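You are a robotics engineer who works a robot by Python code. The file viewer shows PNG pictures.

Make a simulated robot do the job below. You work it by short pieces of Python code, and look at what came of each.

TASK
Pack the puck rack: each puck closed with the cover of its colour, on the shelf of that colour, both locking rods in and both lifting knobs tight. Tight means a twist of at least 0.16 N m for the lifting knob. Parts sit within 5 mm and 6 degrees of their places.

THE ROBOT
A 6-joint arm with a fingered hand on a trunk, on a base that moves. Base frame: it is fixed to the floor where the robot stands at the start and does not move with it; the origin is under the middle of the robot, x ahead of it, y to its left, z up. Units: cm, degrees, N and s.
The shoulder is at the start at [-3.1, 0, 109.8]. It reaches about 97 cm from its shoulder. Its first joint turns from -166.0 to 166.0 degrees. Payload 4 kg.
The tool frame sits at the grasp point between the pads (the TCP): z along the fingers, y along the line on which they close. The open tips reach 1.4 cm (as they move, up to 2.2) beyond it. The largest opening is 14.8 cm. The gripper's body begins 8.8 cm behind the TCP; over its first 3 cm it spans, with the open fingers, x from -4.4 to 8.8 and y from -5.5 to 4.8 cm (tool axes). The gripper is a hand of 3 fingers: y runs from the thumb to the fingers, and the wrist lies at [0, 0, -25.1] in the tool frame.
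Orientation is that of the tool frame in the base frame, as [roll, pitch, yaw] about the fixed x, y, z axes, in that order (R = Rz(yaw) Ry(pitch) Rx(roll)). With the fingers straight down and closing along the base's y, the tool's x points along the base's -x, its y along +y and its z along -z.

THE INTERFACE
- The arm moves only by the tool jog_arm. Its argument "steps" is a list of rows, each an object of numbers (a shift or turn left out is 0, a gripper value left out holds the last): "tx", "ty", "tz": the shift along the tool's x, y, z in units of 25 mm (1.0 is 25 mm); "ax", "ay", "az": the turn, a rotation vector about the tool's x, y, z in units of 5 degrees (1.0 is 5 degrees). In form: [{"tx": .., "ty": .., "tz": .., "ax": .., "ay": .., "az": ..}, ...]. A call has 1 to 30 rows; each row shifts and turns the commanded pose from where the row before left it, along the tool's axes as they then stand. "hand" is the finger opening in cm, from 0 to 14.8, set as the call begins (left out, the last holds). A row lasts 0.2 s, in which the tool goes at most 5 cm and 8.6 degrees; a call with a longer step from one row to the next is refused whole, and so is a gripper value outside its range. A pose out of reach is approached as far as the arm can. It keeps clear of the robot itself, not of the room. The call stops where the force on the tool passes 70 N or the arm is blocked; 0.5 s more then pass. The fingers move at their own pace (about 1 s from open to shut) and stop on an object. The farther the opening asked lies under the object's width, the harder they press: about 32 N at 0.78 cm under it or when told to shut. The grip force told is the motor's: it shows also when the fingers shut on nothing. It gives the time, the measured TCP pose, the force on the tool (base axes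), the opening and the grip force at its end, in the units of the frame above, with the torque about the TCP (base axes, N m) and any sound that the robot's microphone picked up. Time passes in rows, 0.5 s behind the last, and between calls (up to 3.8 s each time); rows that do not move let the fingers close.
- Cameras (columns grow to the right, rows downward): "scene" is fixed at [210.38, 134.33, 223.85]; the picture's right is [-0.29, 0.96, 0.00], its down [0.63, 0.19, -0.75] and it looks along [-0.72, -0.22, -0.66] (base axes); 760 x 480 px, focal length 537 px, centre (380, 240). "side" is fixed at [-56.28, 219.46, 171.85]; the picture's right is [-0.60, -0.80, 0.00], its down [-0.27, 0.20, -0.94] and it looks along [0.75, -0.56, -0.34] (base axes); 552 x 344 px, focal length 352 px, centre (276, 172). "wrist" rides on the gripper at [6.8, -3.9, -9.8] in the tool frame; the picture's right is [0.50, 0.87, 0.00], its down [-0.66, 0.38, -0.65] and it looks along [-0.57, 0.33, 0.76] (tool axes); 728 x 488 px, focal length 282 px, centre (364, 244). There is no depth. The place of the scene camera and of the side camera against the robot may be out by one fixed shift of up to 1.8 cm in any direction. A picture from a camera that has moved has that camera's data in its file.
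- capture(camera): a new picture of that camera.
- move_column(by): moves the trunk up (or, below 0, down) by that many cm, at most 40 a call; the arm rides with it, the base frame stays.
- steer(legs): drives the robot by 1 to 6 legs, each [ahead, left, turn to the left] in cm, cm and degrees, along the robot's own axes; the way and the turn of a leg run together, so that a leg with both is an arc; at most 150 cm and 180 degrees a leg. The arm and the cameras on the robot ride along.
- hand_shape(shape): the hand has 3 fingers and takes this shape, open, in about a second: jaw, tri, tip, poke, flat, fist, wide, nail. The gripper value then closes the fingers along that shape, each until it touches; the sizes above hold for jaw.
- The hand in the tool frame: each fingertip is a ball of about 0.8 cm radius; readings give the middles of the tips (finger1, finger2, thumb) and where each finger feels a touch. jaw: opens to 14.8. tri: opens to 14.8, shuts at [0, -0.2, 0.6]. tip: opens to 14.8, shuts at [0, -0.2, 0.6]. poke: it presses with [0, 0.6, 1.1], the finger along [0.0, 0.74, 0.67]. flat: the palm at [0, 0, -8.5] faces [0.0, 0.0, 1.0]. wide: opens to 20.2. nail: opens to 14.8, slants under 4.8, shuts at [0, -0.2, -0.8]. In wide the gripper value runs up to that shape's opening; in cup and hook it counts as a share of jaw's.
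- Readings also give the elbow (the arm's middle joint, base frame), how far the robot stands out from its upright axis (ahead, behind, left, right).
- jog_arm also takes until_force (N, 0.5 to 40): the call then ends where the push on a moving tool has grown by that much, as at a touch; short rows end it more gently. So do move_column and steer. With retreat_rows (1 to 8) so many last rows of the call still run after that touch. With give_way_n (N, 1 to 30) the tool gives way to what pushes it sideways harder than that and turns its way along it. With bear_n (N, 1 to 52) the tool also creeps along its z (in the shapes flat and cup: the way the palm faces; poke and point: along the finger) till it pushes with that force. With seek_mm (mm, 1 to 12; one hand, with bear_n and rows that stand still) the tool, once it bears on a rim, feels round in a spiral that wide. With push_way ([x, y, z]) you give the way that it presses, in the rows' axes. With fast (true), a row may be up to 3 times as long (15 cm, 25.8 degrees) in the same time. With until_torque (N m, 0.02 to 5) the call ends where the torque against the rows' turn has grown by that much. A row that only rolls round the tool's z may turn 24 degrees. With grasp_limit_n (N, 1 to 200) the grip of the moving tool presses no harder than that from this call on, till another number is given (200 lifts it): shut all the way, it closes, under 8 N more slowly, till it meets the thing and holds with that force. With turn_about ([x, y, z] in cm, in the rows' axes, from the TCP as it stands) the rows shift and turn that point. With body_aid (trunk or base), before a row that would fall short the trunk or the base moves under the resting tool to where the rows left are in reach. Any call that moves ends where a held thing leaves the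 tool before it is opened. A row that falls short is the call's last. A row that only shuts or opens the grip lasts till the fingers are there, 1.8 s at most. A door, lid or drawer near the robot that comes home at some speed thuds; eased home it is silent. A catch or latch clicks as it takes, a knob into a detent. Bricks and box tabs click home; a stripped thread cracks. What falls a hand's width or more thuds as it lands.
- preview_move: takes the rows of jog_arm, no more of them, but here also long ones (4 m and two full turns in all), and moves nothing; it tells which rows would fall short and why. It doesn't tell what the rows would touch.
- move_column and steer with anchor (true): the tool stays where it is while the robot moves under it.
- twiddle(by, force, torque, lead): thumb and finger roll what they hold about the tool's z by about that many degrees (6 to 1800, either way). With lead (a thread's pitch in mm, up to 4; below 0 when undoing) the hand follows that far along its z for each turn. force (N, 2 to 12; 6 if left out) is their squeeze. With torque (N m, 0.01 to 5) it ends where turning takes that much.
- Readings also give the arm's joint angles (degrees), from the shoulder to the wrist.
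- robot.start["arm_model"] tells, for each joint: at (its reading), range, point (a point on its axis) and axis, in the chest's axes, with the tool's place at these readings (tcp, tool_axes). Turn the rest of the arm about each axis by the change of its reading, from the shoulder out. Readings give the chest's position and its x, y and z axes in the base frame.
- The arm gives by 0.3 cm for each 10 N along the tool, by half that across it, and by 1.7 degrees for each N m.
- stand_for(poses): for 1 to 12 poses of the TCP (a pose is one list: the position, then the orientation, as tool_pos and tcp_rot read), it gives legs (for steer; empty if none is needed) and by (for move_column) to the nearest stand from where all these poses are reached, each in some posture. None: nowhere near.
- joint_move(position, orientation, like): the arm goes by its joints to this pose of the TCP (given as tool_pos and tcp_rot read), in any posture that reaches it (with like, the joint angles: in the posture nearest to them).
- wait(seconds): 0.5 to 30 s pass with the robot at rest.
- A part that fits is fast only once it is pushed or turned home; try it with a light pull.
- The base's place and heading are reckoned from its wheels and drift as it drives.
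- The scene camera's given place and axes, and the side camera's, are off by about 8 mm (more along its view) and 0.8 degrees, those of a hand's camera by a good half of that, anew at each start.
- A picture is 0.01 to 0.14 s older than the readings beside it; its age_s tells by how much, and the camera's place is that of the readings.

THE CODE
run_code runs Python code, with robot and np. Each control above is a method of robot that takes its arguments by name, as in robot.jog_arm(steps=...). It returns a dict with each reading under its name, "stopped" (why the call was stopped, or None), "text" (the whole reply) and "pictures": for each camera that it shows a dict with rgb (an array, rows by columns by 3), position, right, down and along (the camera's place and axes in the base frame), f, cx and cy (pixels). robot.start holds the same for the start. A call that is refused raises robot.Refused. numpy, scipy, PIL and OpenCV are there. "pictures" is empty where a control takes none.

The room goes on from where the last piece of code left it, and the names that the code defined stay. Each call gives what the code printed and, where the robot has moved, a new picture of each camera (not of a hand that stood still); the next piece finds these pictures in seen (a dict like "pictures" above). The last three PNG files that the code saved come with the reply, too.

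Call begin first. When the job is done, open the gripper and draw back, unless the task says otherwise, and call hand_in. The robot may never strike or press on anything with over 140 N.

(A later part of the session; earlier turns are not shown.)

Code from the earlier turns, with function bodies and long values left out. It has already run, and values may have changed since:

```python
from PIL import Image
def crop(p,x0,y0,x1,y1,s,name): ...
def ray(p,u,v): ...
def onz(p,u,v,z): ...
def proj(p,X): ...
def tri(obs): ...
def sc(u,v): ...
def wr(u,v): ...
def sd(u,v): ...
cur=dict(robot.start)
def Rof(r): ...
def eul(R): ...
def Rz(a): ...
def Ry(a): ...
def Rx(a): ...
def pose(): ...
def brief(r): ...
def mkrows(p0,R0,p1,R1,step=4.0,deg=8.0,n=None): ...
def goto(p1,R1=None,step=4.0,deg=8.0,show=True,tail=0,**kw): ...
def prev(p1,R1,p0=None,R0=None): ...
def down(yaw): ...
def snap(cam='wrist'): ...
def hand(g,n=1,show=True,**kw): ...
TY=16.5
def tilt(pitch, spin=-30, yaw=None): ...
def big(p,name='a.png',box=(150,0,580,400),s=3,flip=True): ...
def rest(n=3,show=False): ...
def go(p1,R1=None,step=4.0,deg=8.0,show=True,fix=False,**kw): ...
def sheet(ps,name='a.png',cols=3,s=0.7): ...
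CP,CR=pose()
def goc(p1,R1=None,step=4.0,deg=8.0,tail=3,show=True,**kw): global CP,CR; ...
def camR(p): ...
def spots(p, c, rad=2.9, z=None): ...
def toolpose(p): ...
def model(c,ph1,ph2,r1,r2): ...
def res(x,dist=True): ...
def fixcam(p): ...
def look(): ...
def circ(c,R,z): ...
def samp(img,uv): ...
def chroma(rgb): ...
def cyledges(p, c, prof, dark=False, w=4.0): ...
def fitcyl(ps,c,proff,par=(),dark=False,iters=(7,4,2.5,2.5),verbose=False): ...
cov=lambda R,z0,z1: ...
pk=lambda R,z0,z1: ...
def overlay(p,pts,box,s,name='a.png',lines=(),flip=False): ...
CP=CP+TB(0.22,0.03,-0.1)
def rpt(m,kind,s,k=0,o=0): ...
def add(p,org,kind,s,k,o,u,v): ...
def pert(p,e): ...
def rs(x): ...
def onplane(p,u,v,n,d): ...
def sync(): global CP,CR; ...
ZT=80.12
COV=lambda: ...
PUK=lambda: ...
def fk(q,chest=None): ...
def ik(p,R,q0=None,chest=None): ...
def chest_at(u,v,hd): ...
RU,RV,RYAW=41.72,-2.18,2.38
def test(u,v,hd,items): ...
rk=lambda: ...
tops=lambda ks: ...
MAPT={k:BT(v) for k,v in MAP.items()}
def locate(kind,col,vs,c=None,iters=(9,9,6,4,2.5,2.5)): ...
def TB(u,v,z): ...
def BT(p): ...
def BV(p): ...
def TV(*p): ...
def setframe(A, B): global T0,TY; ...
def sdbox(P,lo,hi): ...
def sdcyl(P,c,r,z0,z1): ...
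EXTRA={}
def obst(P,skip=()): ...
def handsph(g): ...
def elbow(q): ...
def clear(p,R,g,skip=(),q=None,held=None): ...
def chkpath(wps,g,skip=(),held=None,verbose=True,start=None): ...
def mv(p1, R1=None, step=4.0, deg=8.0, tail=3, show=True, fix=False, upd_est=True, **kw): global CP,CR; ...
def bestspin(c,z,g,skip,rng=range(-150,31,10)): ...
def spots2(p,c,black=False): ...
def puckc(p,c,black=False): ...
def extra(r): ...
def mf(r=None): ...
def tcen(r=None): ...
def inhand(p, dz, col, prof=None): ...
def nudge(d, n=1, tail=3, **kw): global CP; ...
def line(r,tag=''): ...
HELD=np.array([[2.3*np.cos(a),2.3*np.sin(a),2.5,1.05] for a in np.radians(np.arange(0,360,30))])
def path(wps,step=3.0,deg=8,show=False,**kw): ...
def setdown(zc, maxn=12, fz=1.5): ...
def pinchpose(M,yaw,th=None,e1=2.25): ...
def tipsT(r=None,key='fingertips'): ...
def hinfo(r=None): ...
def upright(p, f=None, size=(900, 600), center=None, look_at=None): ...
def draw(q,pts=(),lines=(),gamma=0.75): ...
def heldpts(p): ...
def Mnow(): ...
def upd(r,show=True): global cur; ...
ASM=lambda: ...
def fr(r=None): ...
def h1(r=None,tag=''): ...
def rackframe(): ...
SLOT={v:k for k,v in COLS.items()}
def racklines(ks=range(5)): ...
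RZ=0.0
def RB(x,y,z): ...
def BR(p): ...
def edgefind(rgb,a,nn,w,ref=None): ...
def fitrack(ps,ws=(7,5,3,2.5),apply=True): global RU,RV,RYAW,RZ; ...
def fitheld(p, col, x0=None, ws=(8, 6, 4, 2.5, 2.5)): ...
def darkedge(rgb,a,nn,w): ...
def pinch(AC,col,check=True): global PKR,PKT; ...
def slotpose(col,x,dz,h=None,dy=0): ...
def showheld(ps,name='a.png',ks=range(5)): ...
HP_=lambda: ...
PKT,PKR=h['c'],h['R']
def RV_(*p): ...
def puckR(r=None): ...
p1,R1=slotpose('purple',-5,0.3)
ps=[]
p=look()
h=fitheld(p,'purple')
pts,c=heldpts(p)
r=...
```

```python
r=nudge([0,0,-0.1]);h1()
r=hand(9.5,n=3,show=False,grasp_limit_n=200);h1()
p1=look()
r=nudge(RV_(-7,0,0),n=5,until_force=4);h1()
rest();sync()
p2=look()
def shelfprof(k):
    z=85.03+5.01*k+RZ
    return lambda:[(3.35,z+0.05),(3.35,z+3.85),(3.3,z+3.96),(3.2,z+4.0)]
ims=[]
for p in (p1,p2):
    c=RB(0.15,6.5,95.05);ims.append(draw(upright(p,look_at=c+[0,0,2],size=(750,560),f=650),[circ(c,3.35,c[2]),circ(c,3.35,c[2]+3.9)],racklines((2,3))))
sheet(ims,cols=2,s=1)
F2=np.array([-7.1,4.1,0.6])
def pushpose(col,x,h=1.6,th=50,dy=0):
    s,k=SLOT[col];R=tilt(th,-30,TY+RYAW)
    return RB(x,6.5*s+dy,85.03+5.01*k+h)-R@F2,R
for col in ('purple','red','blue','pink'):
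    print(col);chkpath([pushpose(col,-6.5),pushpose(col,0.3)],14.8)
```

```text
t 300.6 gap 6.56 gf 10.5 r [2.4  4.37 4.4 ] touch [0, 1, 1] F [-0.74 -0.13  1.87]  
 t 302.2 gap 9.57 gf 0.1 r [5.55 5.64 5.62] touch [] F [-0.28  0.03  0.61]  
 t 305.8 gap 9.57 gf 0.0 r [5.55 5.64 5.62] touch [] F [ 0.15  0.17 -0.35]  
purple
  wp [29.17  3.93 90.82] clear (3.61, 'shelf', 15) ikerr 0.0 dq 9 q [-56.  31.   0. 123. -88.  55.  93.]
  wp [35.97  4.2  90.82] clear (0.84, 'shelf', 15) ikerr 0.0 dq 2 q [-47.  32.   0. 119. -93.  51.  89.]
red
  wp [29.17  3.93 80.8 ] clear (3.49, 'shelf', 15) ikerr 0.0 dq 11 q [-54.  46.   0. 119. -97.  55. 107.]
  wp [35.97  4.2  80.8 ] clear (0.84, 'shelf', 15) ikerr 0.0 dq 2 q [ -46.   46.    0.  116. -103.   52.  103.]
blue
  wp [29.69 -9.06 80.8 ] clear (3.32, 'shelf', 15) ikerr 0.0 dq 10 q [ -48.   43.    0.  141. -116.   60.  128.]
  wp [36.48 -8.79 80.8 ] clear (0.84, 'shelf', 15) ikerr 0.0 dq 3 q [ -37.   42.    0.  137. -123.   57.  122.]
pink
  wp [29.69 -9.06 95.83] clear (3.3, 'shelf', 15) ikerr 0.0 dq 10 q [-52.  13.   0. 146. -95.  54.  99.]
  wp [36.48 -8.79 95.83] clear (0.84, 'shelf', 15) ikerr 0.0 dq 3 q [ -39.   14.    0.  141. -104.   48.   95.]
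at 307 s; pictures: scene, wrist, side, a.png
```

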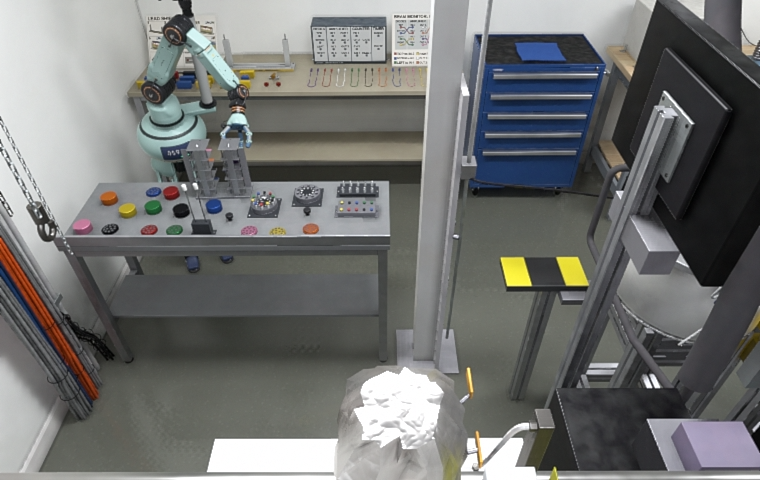

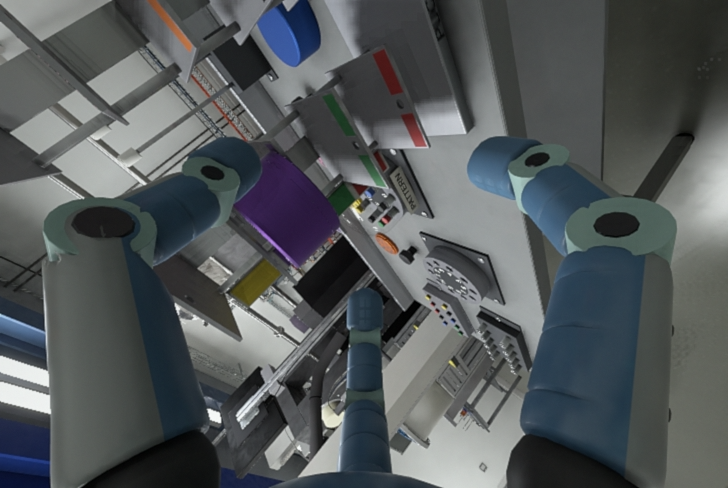

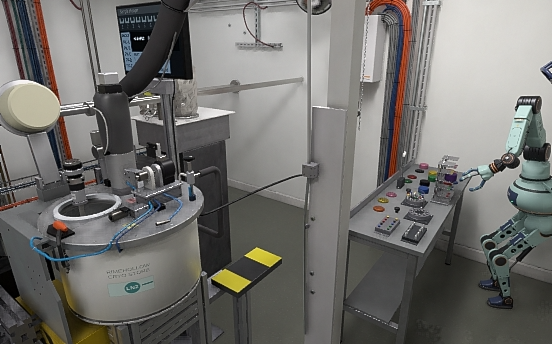

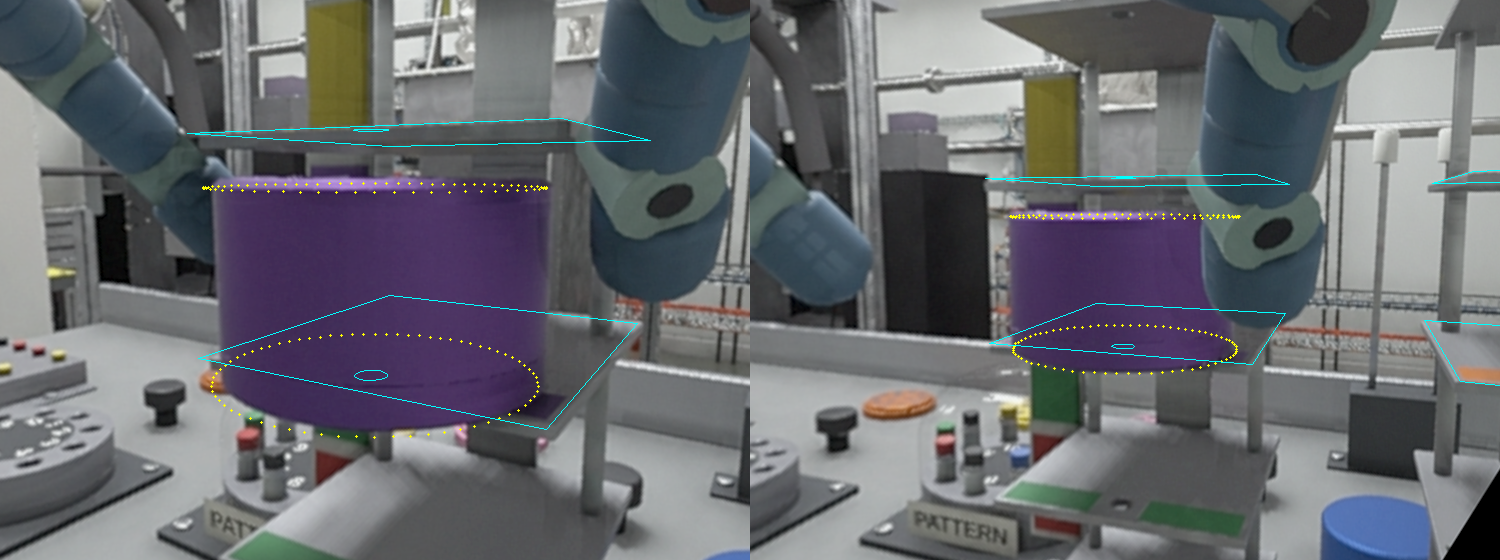

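```python
def f2R(r=None):
    r=r or cur;return BR(np.array(r['tool_pos'])+Rof(r['tcp_rot'])@np.array(r['fingertips'][1]))
hand(14.8,n=1,show=False)
mv(*pushpose('purple',-7),step=2,fix=True);print(f2R())
p1=look()
def onshelf(ps,col,x0):
    s,k=SLOT[col];c=RB(x0,6.5*s,0)
    x,n,e=fitcyl(ps,c,shelfprof(k),dark=col=='black',iters=(7,5,3,2.5))
    return (None if x is None else BR([x[0],x[1],0])[:2]-[0,6.5*s]),n,round(e,2)
print(onshelf([p1,p2],'purple',0.2))
mv(*pushpose('purple',-4.5),step=1,fix=True);print(f2R())
for d in (1.5,1.5,1,0.4,0.3,0.3,0.3):
    r=nudge(RV_(d,0,0),n=max(1,int(d/0.25)),until_force=4);print(f2R(),end=' ');h1()
    if r['stopped'] or mf(r)[0]<-2.5: break
r=rest();h1();print(f2R(),r.get('touch'))
p2=look()
ims=[]
for p,x in ((p1,0.2),(p2,4.3)):
    c=RB(x,6.5,95.05);ims.append(draw(upright(p,look_at=c+[0,0,2],size=(750,560),f=800),[circ(c,3.35,c[2]),circ(c,3.35,c[2]+3.9)],racklines((2,3))))
sheet(ims,cols=2,s=1)
```

```text
T [28.59  3.74 90.8 ] err [-0.08 -0.17 -0.02] [ 0.16 -0.05 -0.08] F [ 0.38 -0.12 -0.4 ] gap 14.74 gf 0.0 q [-57.  31.   0. 124. -88.  56.  94.]  
[-7.05  6.22 96.63]
(array([0.22, 0.03]), 67, np.float64(0.28))
T [31.17  4.05 90.77] err [-0.    0.03 -0.05] [ 0.16 -0.05 -0.08] F [ 0.08 -0.44  0.4 ] gap 14.74 gf 0.1 q [-54.  31.   0. 122. -90.  54.  92.]  
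[-4.46  6.43 96.6 ]
[-3.11  6.48 96.58]  t 315.8 gap 14.66 gf 0.0 r [8.27 8.16 8.25] touch [0, 1, 0] F [-0.36  0.13  0.15]  
[-1.61  6.48 96.63]  t 317.8 gap 14.65 gf 0.0 r [8.27 8.09 8.25] touch [] F [-0.49 -0.14 -0.41]  
[-0.75  6.54 96.69]  t 319.4 gap 14.65 gf 0.0 r [8.27 8.19 8.25] touch [] F [-0.12  0.38  0.01]  
[-0.34  6.6  96.84]  t 320.4 gap 14.65 gf 0.1 r [8.27 8.19 8.25] touch [] F [-0.31  0.17  0.22]  
[-0.04  6.46 96.7 ]  t 321.4 gap 14.65 gf 0.1 r [8.27 8.19 8.25] touch [] F [-0.28  0.02  0.62]  
[ 0.22  6.54 96.64]  t 322.4 gap 14.67 gf 0.1 r [8.27 8.04 8.25] touch [0, 1, 0] F [-3.11 -0.05  0.56]  
 t 323.3 gap 14.67 gf 0.0 r [8.27 8.12 8.25] touch [0, 1, 0] F [-3.89  0.49  0.1 ]  
[ 0.35  6.51 96.6 ] [None, [-7.78, 4.14, 1.23], None]
at 323 s; pictures: scene, wrist, side, a.png
```

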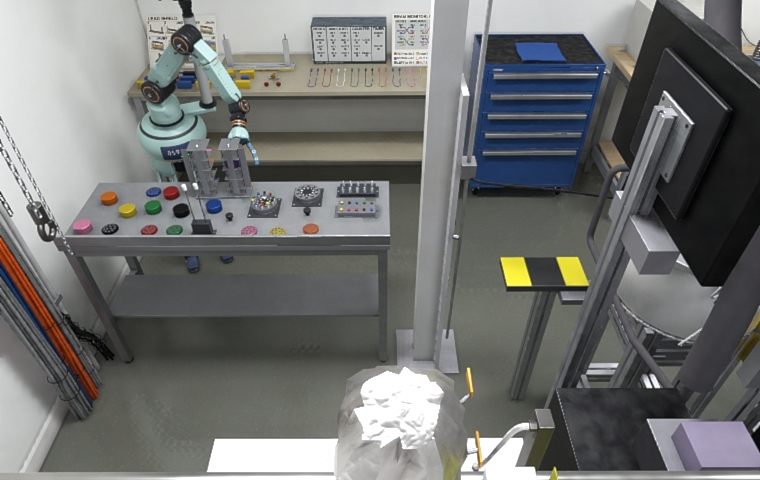

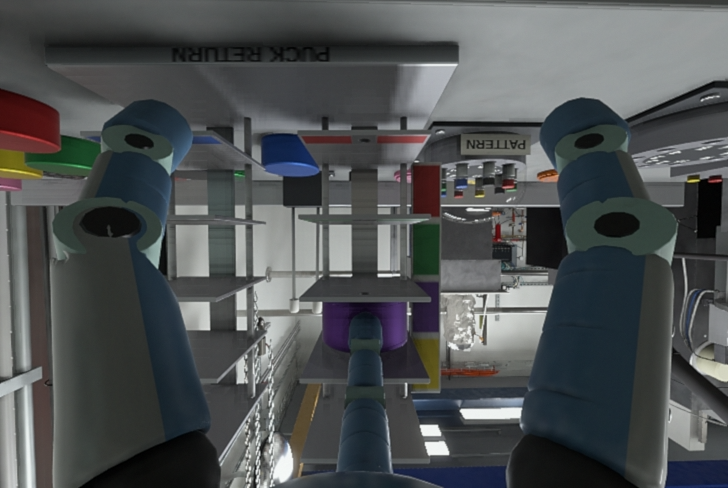

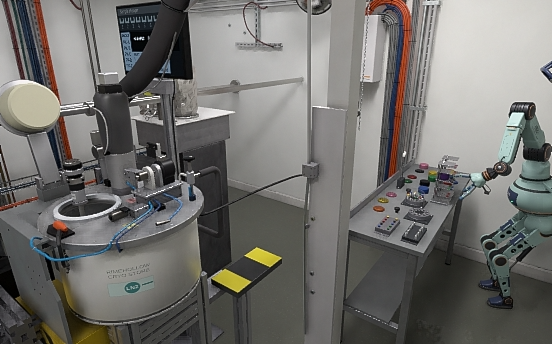

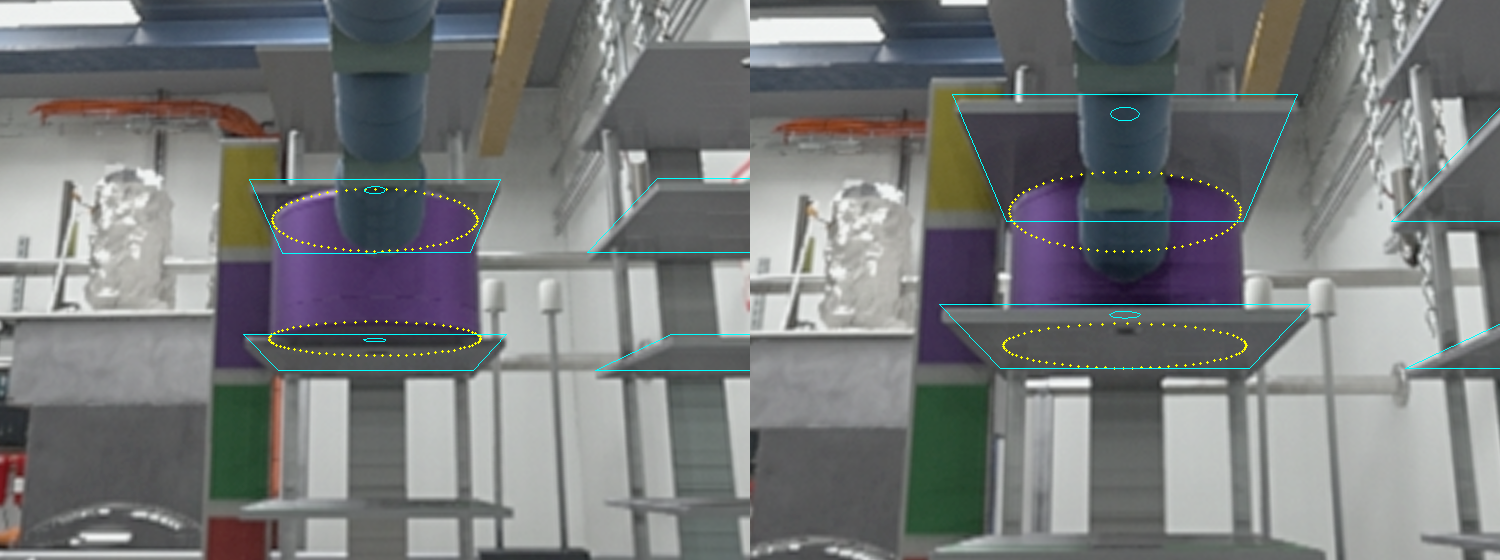

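```python
r=nudge(RV_(-7,0,0),n=4);rest();sync()
EXTRA['in purple']=(BT(RB(4.4,6.5,0)),3.35,95.1,99.1)
HG=1.8
def safe(wps,g,skip=(),held=None,mn=0.8):
    o=chkpath(wps,g,skip,held,verbose=False)
    for w,(c,ie,q) in zip(wps,o):
        if c[0]<mn or ie>0.15: raise RuntimeError(f'path: {BT(w[0])} {c} ik {ie:.2f} q {q.round(0)}')
    return o
def spath(wps,g,skip=(),held=None,mn=0.8,**kw):
    safe(wps,g,skip,held,mn);return path(wps,**kw)
def pickspin(c,z,skip,pref=-45,rng=range(-110,21,5),g=9):
    o=bestspin(c,z,g,skip,rng);b=max(o,key=lambda t:min(t[0],1.8)-0.004*abs(t[1]-pref));return b[1],b[0]
def at(c,z): return np.r_[c[:2],z]
def viewpuck(col,z=90,spins=(-30,-80),back=0):
    c=TB(*MAPT['puk',col]);out=[]
    for sp_ in spins:
        spath([(at(c,z)+TV(-back,0,0),tilt(0,sp_))],14.8,show=False);p=look();a=puckc(p,c,col=='black')
        print('puck',None if a is None else (BT(a[0]),a[1:]))
        if a is not None and a[2]<0.03: out.append(a[0])
    c=np.mean(out,0);MAPT['puk',col]=BT(c);return c
def viewcover(col,z=90,spins=(-80,-30),back=0):
    c=TB(*MAPT['cov',col]);vs=[]
    for sp_ in spins:
        spath([(at(c,z)+TV(-back,0,0),tilt(0,sp_))],14.8,show=False);vs.append(look())
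    a=locate('cov',col,vs);print('cover',BT(a[0]),a[1:],'moved',BT(a[0])-MAPT['cov',col]);MAPT['cov',col]=BT(a[0]);return a[0]
def grabcover(col,spin=None):
    global DZ
    c=TB(*MAPT['cov',col]);sk=[('cov',col)]
    sp_,cl=pickspin(c,82.8,sk) if spin is None else (spin,None);print('spin',sp_,cl)
    spath([(at(c,87.5),tilt(0,sp_))],9,hand=9,grasp_limit_n=200)
    safe([(at(c,82.8),tilt(0,sp_))],9,sk,mn=0.5)
    mv(at(c,82.8),step=1.5,fix=True,show=False)
    r=hand(5.5,n=4,show=False);h1();assert sum(t is not None for t in r['touch'])==3 and 5.9<r['finger_gap']<6.6
    DZ=r['tool_pos'][2]-ZT
    del MAPT['cov',col]
    r=mv(at(c,89),step=2,show=False);print('dz',DZ,'F',mf(r),'cen',tcen(r))
def presson(col,spin=None):
    c=TB(*MAPT['puk',col]);sk=[('puk',col)]
    sp_,cl=pickspin(c,83.6,sk) if spin is None else (spin,None);print('spin',sp_,cl)
    r=spath([(at(c,89),tilt(0,sp_))],6.3,held=HELD);cen=[tcen(r)]
    p=look();ih=inhand(p,DZ,col);print('in hand',ih,cen)
    off=cen[0][:2]*0.3 if ih is None or ih[2]>0.6 else ih[0]*0.7+cen[0][:2]*0.3
    safe([(at(c,83.6),tilt(0,sp_))],6.3,sk,mn=0.5)
    mv(at(c,80.9+DZ+1.0)-CR@np.r_[off,0],step=1.5,fix=True)
    p=look();snapd=False
    r=nudge([0,0,-0.7],n=3)
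    for i in range(12):
        r=nudge([0,0,-0.15]);snapd|='snap' in str(r.get('heard',''))
        if r.get('heard'): line(r)
        if mf(r)[2]>(8 if snapd else 16) or r['stopped']: break
    line(r,'pressed');print('seat height',r['tool_pos'][2]-DZ,'snap',snapd)
    if snapd:
        zc=r['tool_pos'][2];r=nudge([0,0,2.0],n=4,tail=5);print('weight',mf(r));del MAPT['puk',col]
        global ZC;ZC=zc
    return snapd,p
def toup(): # from the tilted pose in front of the rack to fingers down, high
    u,v,z=BT(CP)
    spath([(TB(min(u,30),v,max(z,100)),tilt(25,-30)),(TB(30,v,112),tilt(0,-30))],14.8)
toup()
spath([(TB(40,-25,112),tilt(0,-30))],14.8)
viewpuck('red',back=3);viewcover('red');grabcover('red')
ok,p=presson('red')
overlay(p,[],(250,80,480,310),3);
```

```text
T [ 30.22   4.36 111.83] err [ 0.22  0.59 -0.17] [-0.36 -0.02  0.42] F [-0.2   0.37 -1.3 ] gap 14.68 gf 0.1 q [-36.  12.   0.  89.  -6.  72.   1.]  
T [ 39.75 -25.08 112.13] err [-0.25 -0.08  0.13] [0.1  0.17 0.02] F [-0.67  0.2   1.  ] gap 14.68 gf 0.1 q [  6.  -6.   0. 110.   1.  67. -43.]  
T [ 68.93 -27.87  89.74] err [ 0.04 -0.43 -0.26] [0.01 0.22 0.02] F [-0.11  0.66  0.4 ] gap 14.68 gf 0.0 q [ 16.  50.   0.  56.   3.  65. -54.]  
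puck (array([ 72.07, -27.52,  81.33]), (13, 0.001, 81.36))
T [ 68.84 -27.4   89.86] err [-0.05  0.04 -0.14] [ 0.02 -0.1   0.02] F [-1.03 -0.63 -0.7 ] gap 14.68 gf 0.0 q [15. 50.  0. 57.  3. 65. -3.]  
puck (array([ 72.04, -27.39,  81.33]), (13, 0.003, 81.21))
T [ 47.83 -25.13  90.24] err [0.06 0.06 0.24] [ 0.02 -0.1   0.02] F [ 0.1  -0.35  0.9 ] gap 14.68 gf 0.0 q [  9.  22.   0. 111.   2.  38.   3.]  
Traceback (most recent call last):
  File "code45", line 62, in <module>
    viewpuck('red',back=3);viewcover('red');grabcover('red')
                           ~~~~~~~~~^^^^^^^
  File "code45", line 25, in viewcover
    spath([(at(c,z)+TV(-back,0,0),tilt(0,sp_))],14.8,show=False);vs.append(look())
    ~~~~~^^^^^^^^^^^^^^^^^^^^^^^^^^^^^^^^^^^^^^^^^^^^^^^^^^^^^^^
  File "code45", line 11, in spath
    safe(wps,g,skip,held,mn);return path(wps,**kw)
    ~~~~^^^^^^^^^^^^^^^^^^^^
  File "code45", line 8, in safe
    if c[0]<mn or ie>0.15: raise RuntimeError(f'path: {BT(w[0])} {c} ik {ie:.2f} q {q.round(0)}')
                           ^^^^^^^^^^^^^^^^^^^^^^^^^^^^^^^^^^^^^^^^^^^^^^^^^^^^^^^^^^^^^^^^^^^^^^
RuntimeError: path: [ 47.76 -25.19  90.  ] (0.61, 'rack', 0) ik 0.00 q [  9.  22.   0. 111.   2.  38. -47.]
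at 339 s; pictures: scene, wrist, side
```

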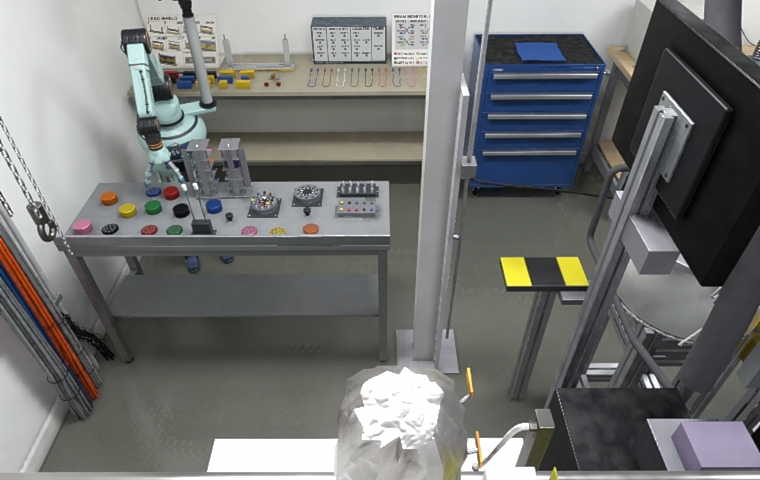

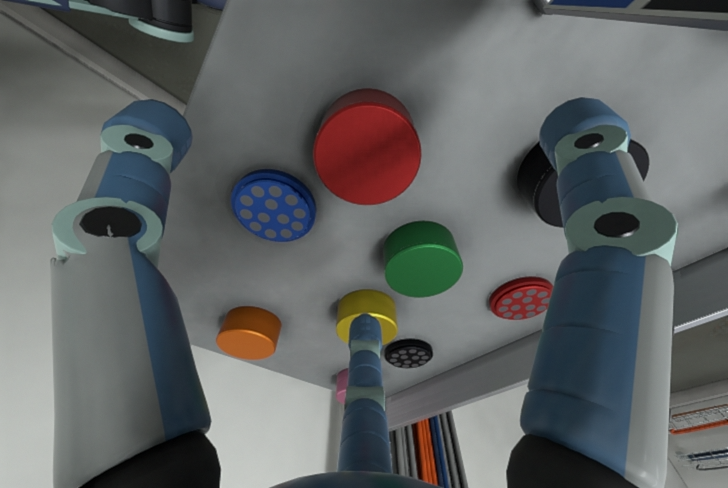

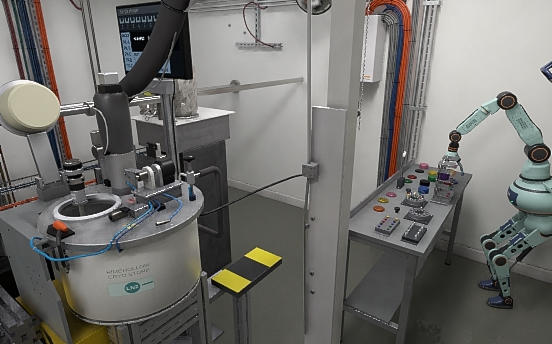

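```python
a=locate('cov','red',[look()]);print(BT(a[0]),a[1:]);MAPT['cov','red']=(MAPT['cov','red']+BT(a[0]))/2
hand(9,n=2,show=False)
print(clear(CP,CR,9))
grabcover('red',spin=-70)
ok,p=presson('red')
overlay(p,[],(250,80,480,310),3);
```

```text
[ 47.83 -25.06  83.35] (68, np.float64(0.2340801007628162))
(2.54, 'rack', 9)
spin -70 None
T [ 47.79 -25.14  87.68] err [-0.   -0.01  0.18] [0.06 0.13 0.22] F [ 0.7  -0.11  0.  ] gap 8.97 gf 0.0 q [  9.  25.   0. 112.   2.  35.  -8.]  
 t 347.3 gap 6.2 gf 28.8 r [3.67 3.78 3.71] touch [1, 1, 1] F [-0.16 -0.12 -0.15]  
dz 2.719999999999999 F [-0.17 -0.39 -0.09] cen [-0.02 -0.01  3.33]
spin -75 1.93
T [ 72.25 -27.58  88.86] err [ 0.19 -0.13 -0.14] [-0.03  0.1   0.02] F [-0.56 -0.46 -0.6 ] gap 6.18 gf 28.3 q [16. 59.  0. 39.  3. 73. -8.]  {'touch': [[2.76, 1.59, 0.53], [-2.91, 1.66, 0.48], [-0.07, -3.22, 0.5]]}
in hand (array([-0.07,  0.03]), 51, np.float64(0.46)) [array([-0.09,  0.03,  3.25])]
T [ 72.07 -27.34  84.64] err [0.07 0.04 0.02] [ 0.01 -0.03  0.01] F [-0.25 -0.13 -1.1 ] gap 6.18 gf 28.1 q [16. 62.  0. 41.  3. 68. -8.]  {'touch': [[2.7, 1.67, 0.53], [-3.07, 1.59, 0.53], [-0.08, -3.31, 0.49]]}
 cmd [ 72.04 -27.36  83.33] pos [ 71.91 -27.23  83.47] F [ 0.57 -0.9   1.35] T [-0.03 -0.    0.02] gap 6.18 gf 27.2  {'heard': 'snap'}
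pressed cmd [ 72.04 -27.36  83.03] pos [ 71.91 -27.22  83.43] F [ 0.12 -0.99  8.07] T [-0.04  0.03  0.01] gap 6.18 gf 27.7  
seat height 80.71000000000001 snap True
weight [ 0.09  0.2  -1.45]
at 363 s; pictures: scene, wrist, side, a.png
```

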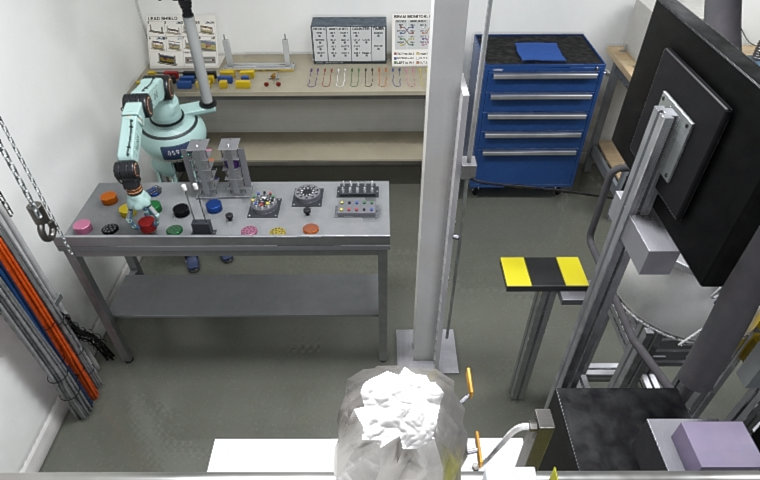

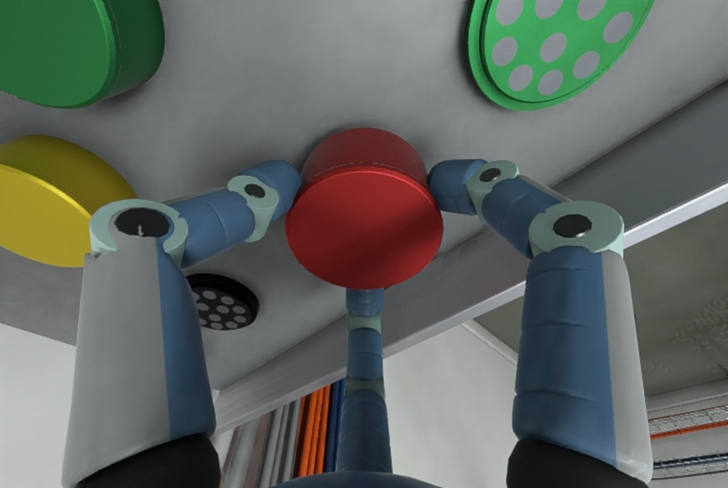

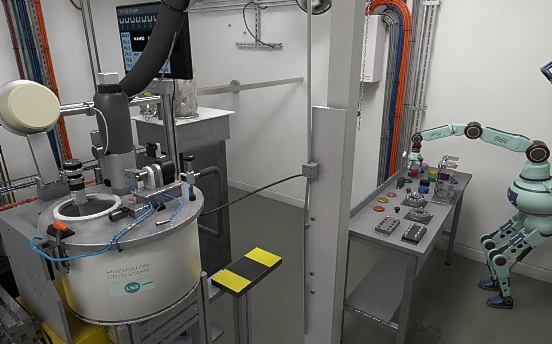

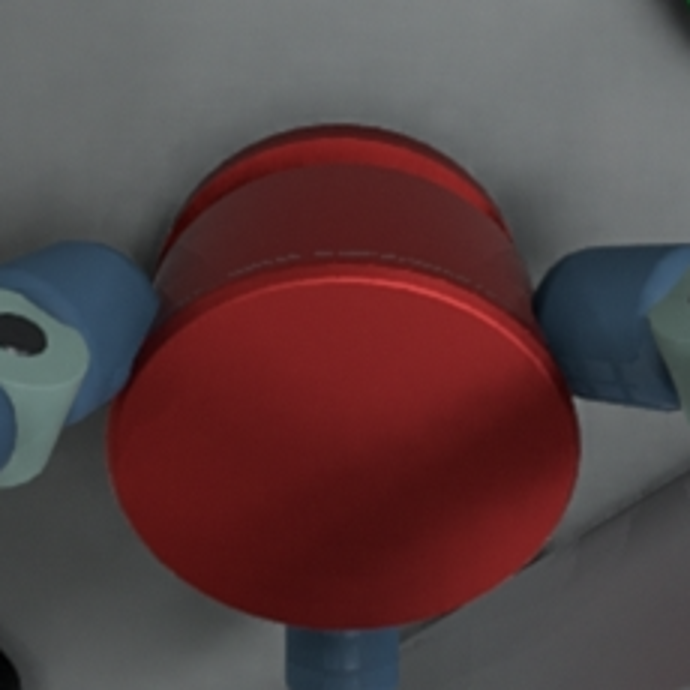

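```python
def quiet(f,*a,**k):
    import io,contextlib
    with contextlib.redirect_stdout(io.StringIO()): return f(*a,**k)
SU,SV=39.15,19.0
def stage(col,wps=None):
    u,v,z=BT(CP)
    if wps is None: wps=[(TB(u,v,93),CR),(TB(min(u,48),min(max(v,-40),-28),104),tilt(0,-40)),(TB(37,-20,113),tilt(0,-30)),(TB(36,SV,113),tilt(0,-30)),(TB(SU,SV,ZC+3),tilt(0,-30))]
    spath(wps,6.3,held=HELD,mn=1.5)
    mv(TB(SU,SV,ZC+0.45),step=1.5,fix=True,show=False)
    for i in range(12):
        r=nudge([0,0,-0.12])
        if mf(r)[2]>0.3: break
    line(r,'set');c=BT(r['tool_pos'])[:2]
    hand(10,n=3,show=False);MAPT['asm',col]=np.r_[c,ZT+4.03]
    mv(TB(SU,SV,91),step=2,show=False)
    a=locate('asm',col,[look()],iters=(5,4,2.5));print('staged',c,None if a[0] is None else BT(a[0]),a[1:])
    if a[0] is not None and np.linalg.norm(BT(a[0])[:2]-c)<0.4: c=(c+BT(a[0])[:2])/2
    MAPT['asm',col]=np.r_[c,ZT+4.03]
    return c
def pinch(col,hg=1.8,via=True):
    global PKT,PKR,HGN
    AC=MAPT['asm',col][:2];HGN=hg
    wps=([(TB(33,AC[1]+np.sign(AC[1]),96),tilt(20,0))] if via else [])+[pinchpose(TB(AC[0]-1.5,AC[1],90),TY)]
    quiet(spath,wps,10,mn=1.2)
    wps=[pinchpose(TB(AC[0]-0.3,AC[1],85),TY)];quiet(spath,wps,10,mn=0.6)
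    mv(*pinchpose(TB(AC[0]+0.1,AC[1],ZT+hg),TY),step=1.0,fix=True)
    r=hand(7.8,n=3,show=False);h1()
    r=hand(6.2,n=2,show=False,grasp_limit_n=10);h1()
    r=nudge(TV(-0.4,0,0.8),n=2);h1()
    assert sum(t is not None for t in r.get('touch') or [])>=2
    del MAPT['asm',col]
    return measheld(col)
def measheld(col):
    global PKT,PKR
    p=look();h=fitheld(p,col,x0=[-0.2,0,2.3-HGN-0.15,0,0]);print({k:h[k] for k in('x','n','med')});PKT,PKR=h['c'],h['R'];return p
def front(col):
    p1,R1=slotpose(col,-6,0.35);u,v,z=BT(CP)
    wps=[(CP+TV(-1.5,0,3),CR),(TB(BT(p1)[0]-1,v-3*np.sign(v),max(p1[2],86)),R1),(TB(BT(p1)[0]-0.5,BT(p1)[1],max(p1[2],86)),R1),(p1,R1)]
    quiet(spath,wps,7.3,held=HP_(),mn=1.2,step=2.5,fix=True);h1()
    p=measheld(col);print('puck',BR(p['tp']+p['tR']@PKT),'axis',BV(p['tR']@PKR[:,2]))
    return p
stage('red');pa=pinch('red',hg=1.95);pb=front('red');showheld([pa,pb],ks=(0,1))
```

```text
T [39.17 19.17 86.51] err [0.02 0.17 0.08] [-0.14 -0.04  0.02] F [-0.26 -0.86 -1.5 ] gap 6.15 gf 26.4 q [-34.  54.   0.  56.  -6.  62.  -0.]  {'touch': [[2.77, 1.62, 0.46], [-3.0, 1.62, 0.46], [-0.08, -3.38, 0.45]]}
set cmd [39.14 18.96 83.4 ] pos [39.17 19.03 83.57] F [ 0.25 -0.11  2.24] T [-0.04  0.02  0.02] gap 6.15 gf 25.8  
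staged [39.17 19.03] [39.21 19.01 84.15] (67, np.float64(0.7027243544784012))
T [37.46 19.06 80.75] err [0.04 0.04 0.05] [-0.04 -0.08 -0.08] F [-0.35 -0.1   0.5 ] gap 9.77 gf 0.0 q [-50.  58.   0.  81. -81.  54.  15.]  
 t 390.5 gap 7.8 gf 0.0 r [4.65 4.75 4.7 ] touch [0, 0, 1] F [ 0.1  -0.08  0.23]  
 t 391.8 gap 6.56 gf 9.9 r [2.36 4.32 4.36] touch [0, 1, 1] F [ 0.46 -0.57  1.06]  
 t 393.1 gap 6.47 gf 10.3 r [2.43 4.24 4.36] touch [0, 1, 1] F [ 0.02 -0.09 -1.13]  
{'x': array([-0.37, -0.03,  0.07, -1.73,  0.4 ]), 'n': 85, 'med': np.float64(0.31)}
 t 399.2 gap 6.51 gf 10.4 r [2.43 4.35 4.36] touch [0, 1, 1] F [-0.01 -0.26 -1.55]  
{'x': array([-0.19,  0.  ,  0.14, -0.02, -1.27]), 'n': 94, 'med': np.float64(0.3)}
puck [-5.8   6.57 85.45] axis [-0.02 -0.    1.  ]
at 399 s; pictures: scene, wrist, side, a.png
```

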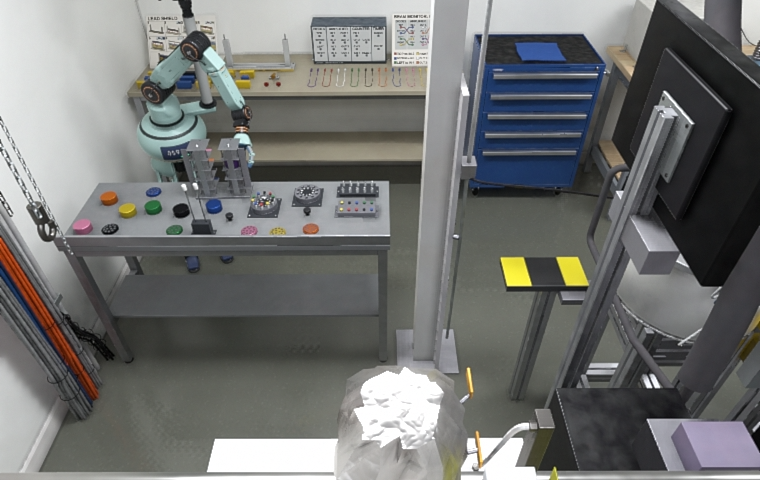

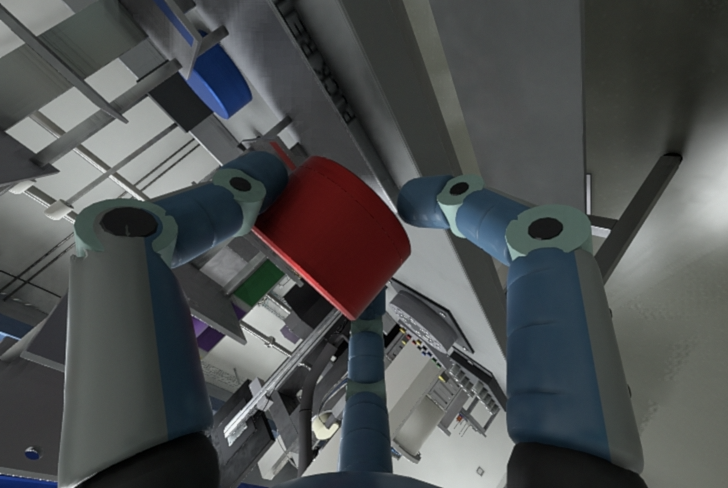

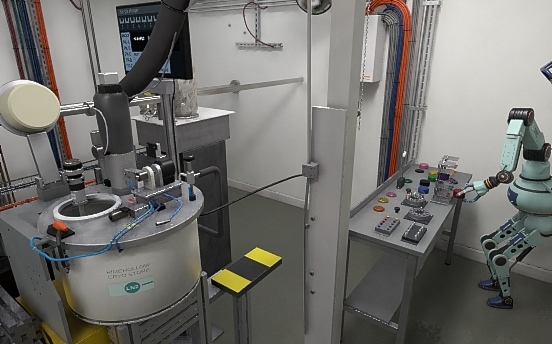

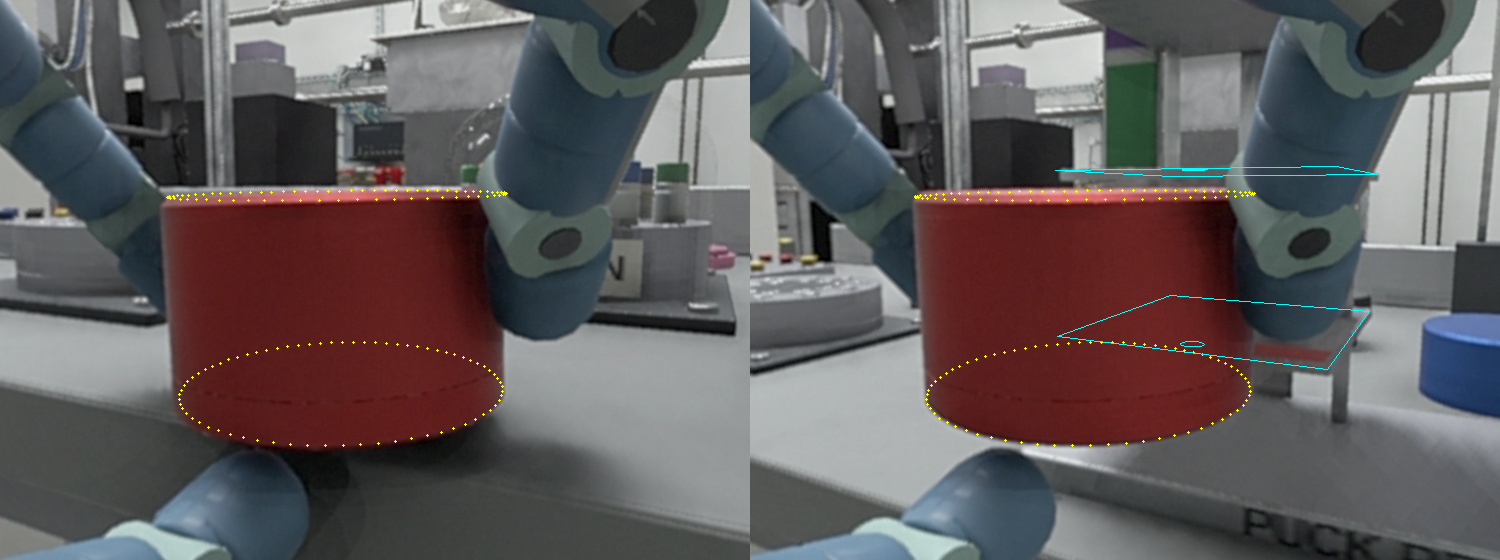

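```python
def insert(col,xt=0.65):
    s,k=SLOT[col];zs=85.03+5.01*k
    mv(*slotpose(col,-5,0.35),step=1,fix=True,show=False)
    for d in (1.3,1.3,1.3):
        r=nudge(RV_(d,0,0),n=4,until_force=4)
        if r['stopped'] or abs(mf(r)[0])>2: print(puckR(),end=' ');h1();rest();sync();raise RuntimeError('touch')
    print(puckR(),end=' ');h1()
    q=puckR();nudge(RV_(0,6.5*s-0.05-q[1],0))
    for i in range(8):
        r=nudge([0,0,-0.1])
        if mf(r)[2]>-0.6: break
    print('down',puckR(),end=' ');h1()
    nudge([0,0,0.15])
    for i in range(10):
        r=nudge(RV_(0.3,0,0),n=2)
        if mf(r)[0]<-1.8 or puckR()[0]>xt: break
    print('in',puckR(),BV(r['torque']),end=' ');h1()
    for i in range(6):
        if mf(r)[2]>-0.1: break
        r=nudge([0,0,-0.1])
    print('down',puckR(),end=' ');h1()
    assert puckR()[0]>-0.3
    x=puckR()[0]
    r=hand(8.5 if k==0 else 9.3,n=3,show=False,grasp_limit_n=200);h1()
    if k==0: nudge([0,0,0.3]);r=hand(9.0,n=2,show=False)
    p1=look()
    r=nudge(RV_(-7,0,0),n=7,until_force=4);rest();sync()
    if r['stopped']: raise RuntimeError(r['stopped'])
    p2=look();a=onshelf([p2],col,x);print('on shelf',a)
    EXTRA['in '+col]=(BT(RB(x,6.5*s,0)),3.35,zs,zs+4)
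    return p2,x,a
def push(col,x=0.5,dy=0):
    s,k=SLOT[col];zs=85.03+5.01*k
    hand(14.8,n=1,show=False) if k>0 else None
    quiet(spath,[pushpose(col,-7,dy=dy)],14.8 if k>0 else 9,mn=1.0,step=2,fix=True)
    if k==0: hand(14.8,n=3,show=False)
    p1=look();a=onshelf([p1],col,x);print('front view',a)
    if a[0] is not None and abs(a[0][1])<0.8 and a[1]>15: dy=a[0][1]*1.3
    mv(*pushpose(col,x-4.9,dy=dy),step=1,fix=True,show=False);q=f2R()
    r=nudge(RV_(-0.5-q[0],6.5*s+dy*0.5-q[1],0),n=14,until_force=4)
    if not r['stopped']:
        for i in range(8):
            r=nudge(RV_(0.2,0,0))
            if mf(r)[0]<-1.8: break
    print('pushed',f2R(),end=' ');h1()
    if r['stopped']: rest();sync()
    p2=look()
    r=nudge(RV_(-7,0,0),n=4);rest();sync()
    p3=look();print('final',onshelf([p2,p3],col,4.4))
    EXTRA['in '+col]=(BT(RB(4.4,6.5*s,0)),3.35,zs,zs+4)
    ims=[]
    for p,xx in ((p1,x),(p3,4.4)):
        c=RB(xx,6.5*s,zs);ims.append(draw(upright(p,look_at=c+[0,0,2],size=(750,500),f=800),[circ(c,3.35,c[2]),circ(c,3.35,c[2]+3.9)],racklines((k,k+1))))
    sheet(ims,cols=2,s=1)
p,x,a=insert('red');push('red',x)
```

```text
[-1.05  6.5  85.36]  t 405.8 gap 6.51 gf 9.5 r [2.43 4.35 4.36] touch [0, 1, 1] F [-0.11  0.02 -1.65]  
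down [-1.19  6.59 84.88]  t 410.3 gap 6.56 gf 10.2 r [2.43 4.35 4.47] touch [0, 1, 1] F [-0.54 -0.34  1.12]  
in [ 0.87  6.55 85.11] [ 0.15  0.02 -0.02]  t 418.9 gap 6.56 gf 10.2 r [2.43 4.35 4.47] touch [0, 1, 1] F [-0.53 -1.86 -1.97]  
down [ 0.81  6.52 84.99]  t 419.8 gap 6.57 gf 10.4 r [2.43 4.35 4.47] touch [0, 1, 1] F [-0.07 -1.45  1.03]  
 t 421.2 gap 8.55 gf 0.1 r [4.93 5.06 5.09] touch [] F [ 0.04 -0.64  0.25]  
on shelf (array([1.1 , 0.01]), 45, np.float64(0.43))
front view (array([ 0.62, -0.1 ]), 28, np.float64(0.33))
pushed [ 0.39  6.49 86.77]  t 446.8 gap 14.68 gf 0.1 r [8.24 8.11 8.15] touch [0, 1, 0] F [-4.75 -0.46  0.41]  
final (None, 0, 0)
at 449 s; pictures: scene, wrist, side, a.png
```

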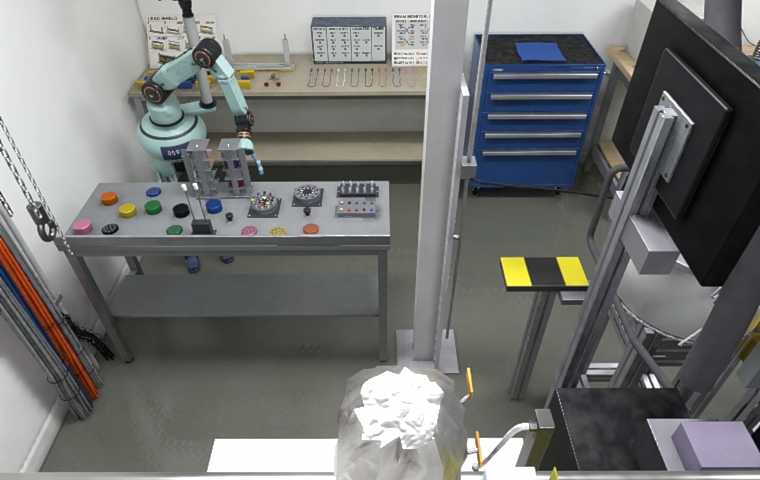

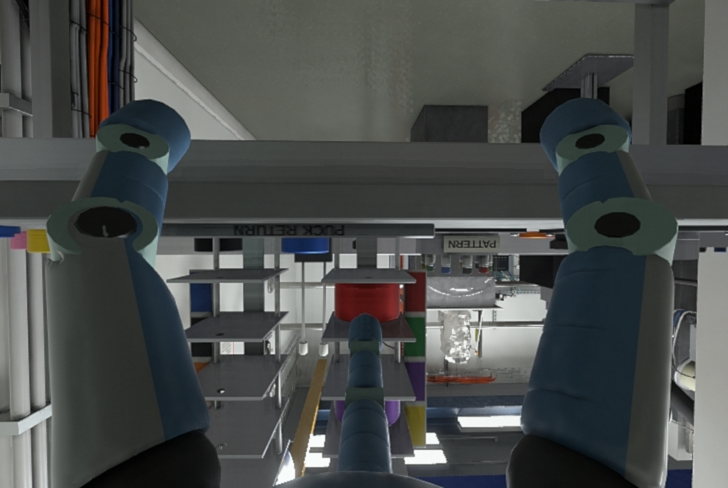

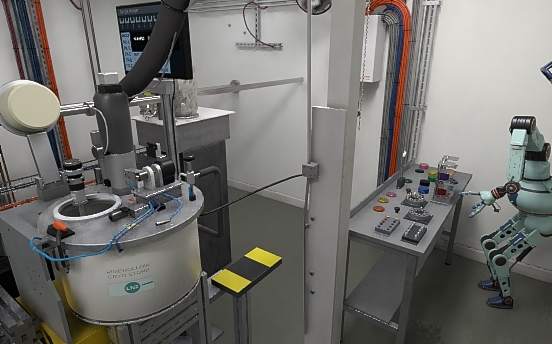

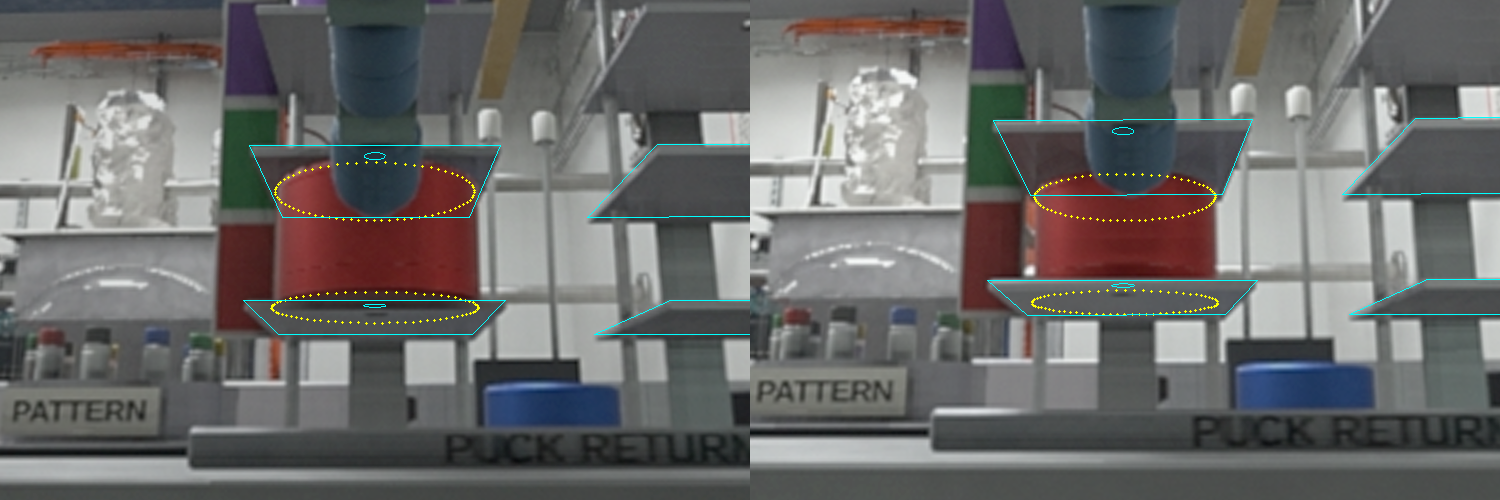

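```python
def viewcover(col,z=90,spin=-40,back=0,side=0):
    c=TB(*MAPT['cov',col])
    quiet(spath,[(at(c,z)+TV(-back,side,0),tilt(0,spin))],14.8,mn=1.5)
    a=locate('cov',col,[look()]);print('cover',BT(a[0]),a[1:],'diff',BT(a[0])-MAPT['cov',col])
    d=BT(a[0])-MAPT['cov',col]
    MAPT['cov',col]=MAPT['cov',col]+d*(0.6 if np.linalg.norm(d)<0.4 else 1)
def viewpuck(col,z=90,spins=(-30,-80),back=0,side=0):
    c=TB(*MAPT['puk',col]);out=[]
    for sp_ in spins:
        quiet(spath,[(at(c,z)+TV(-back,side,0),tilt(0,sp_))],14.8,mn=1.5);p=look();a=puckc(p,c,col=='black')
        print('puck',None if a is None else (BT(a[0]),a[1:]))
        if a is not None and a[2]<0.03: out.append(a[0])
    c=np.mean(out,0);MAPT['puk',col]=BT(c);return c
quiet(toup)
quiet(spath,[(TB(40,-25,112),tilt(0,-30))],14.8,mn=1.5)
viewpuck('green',back=4,side=-3,spins=(-30,0));viewcover('green');grabcover('green')
print(bestspin(TB(*MAPT['puk','green']),83.6,6.3,[('puk','green')],range(-110,31,10)))
```

```text
Traceback (most recent call last):
  File "code49", line 11, in viewpuck
    quiet(spath,[(at(c,z)+TV(-back,side,0),tilt(0,sp_))],14.8,mn=1.5);p=look();a=puckc(p,c,col=='black')
    ~~~~~^^^^^^^^^^^^^^^^^^^^^^^^^^^^^^^^^^^^^^^^^^^^^^^^^^^^^^^^^^^^
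  File "code47", line 4, in quiet
    with contextlib.redirect_stdout(io.StringIO()): return f(*a,**k)
                                                           ~^^^^^^^^
  File "code45", line 11, in spath
    safe(wps,g,skip,held,mn);return path(wps,**kw)
    ~~~~^^^^^^^^^^^^^^^^^^^^
  File "code45", line 8, in safe
    if c[0]<mn or ie>0.15: raise RuntimeError(f'path: {BT(w[0])} {c} ik {ie:.2f} q {q.round(0)}')
                           ^^^^^^^^^^^^^^^^^^^^^^^^^^^^^^^^^^^^^^^^^^^^^^^^^^^^^^^^^^^^^^^^^^^^^^
RuntimeError: path: [ 68.   -19.98  90.  ] (-0.81, 'rack', 0) ik 0.00 q [  9.  51.   0.  54.   1.  67. -46.]
at 456 s; pictures: scene, wrist, side
```

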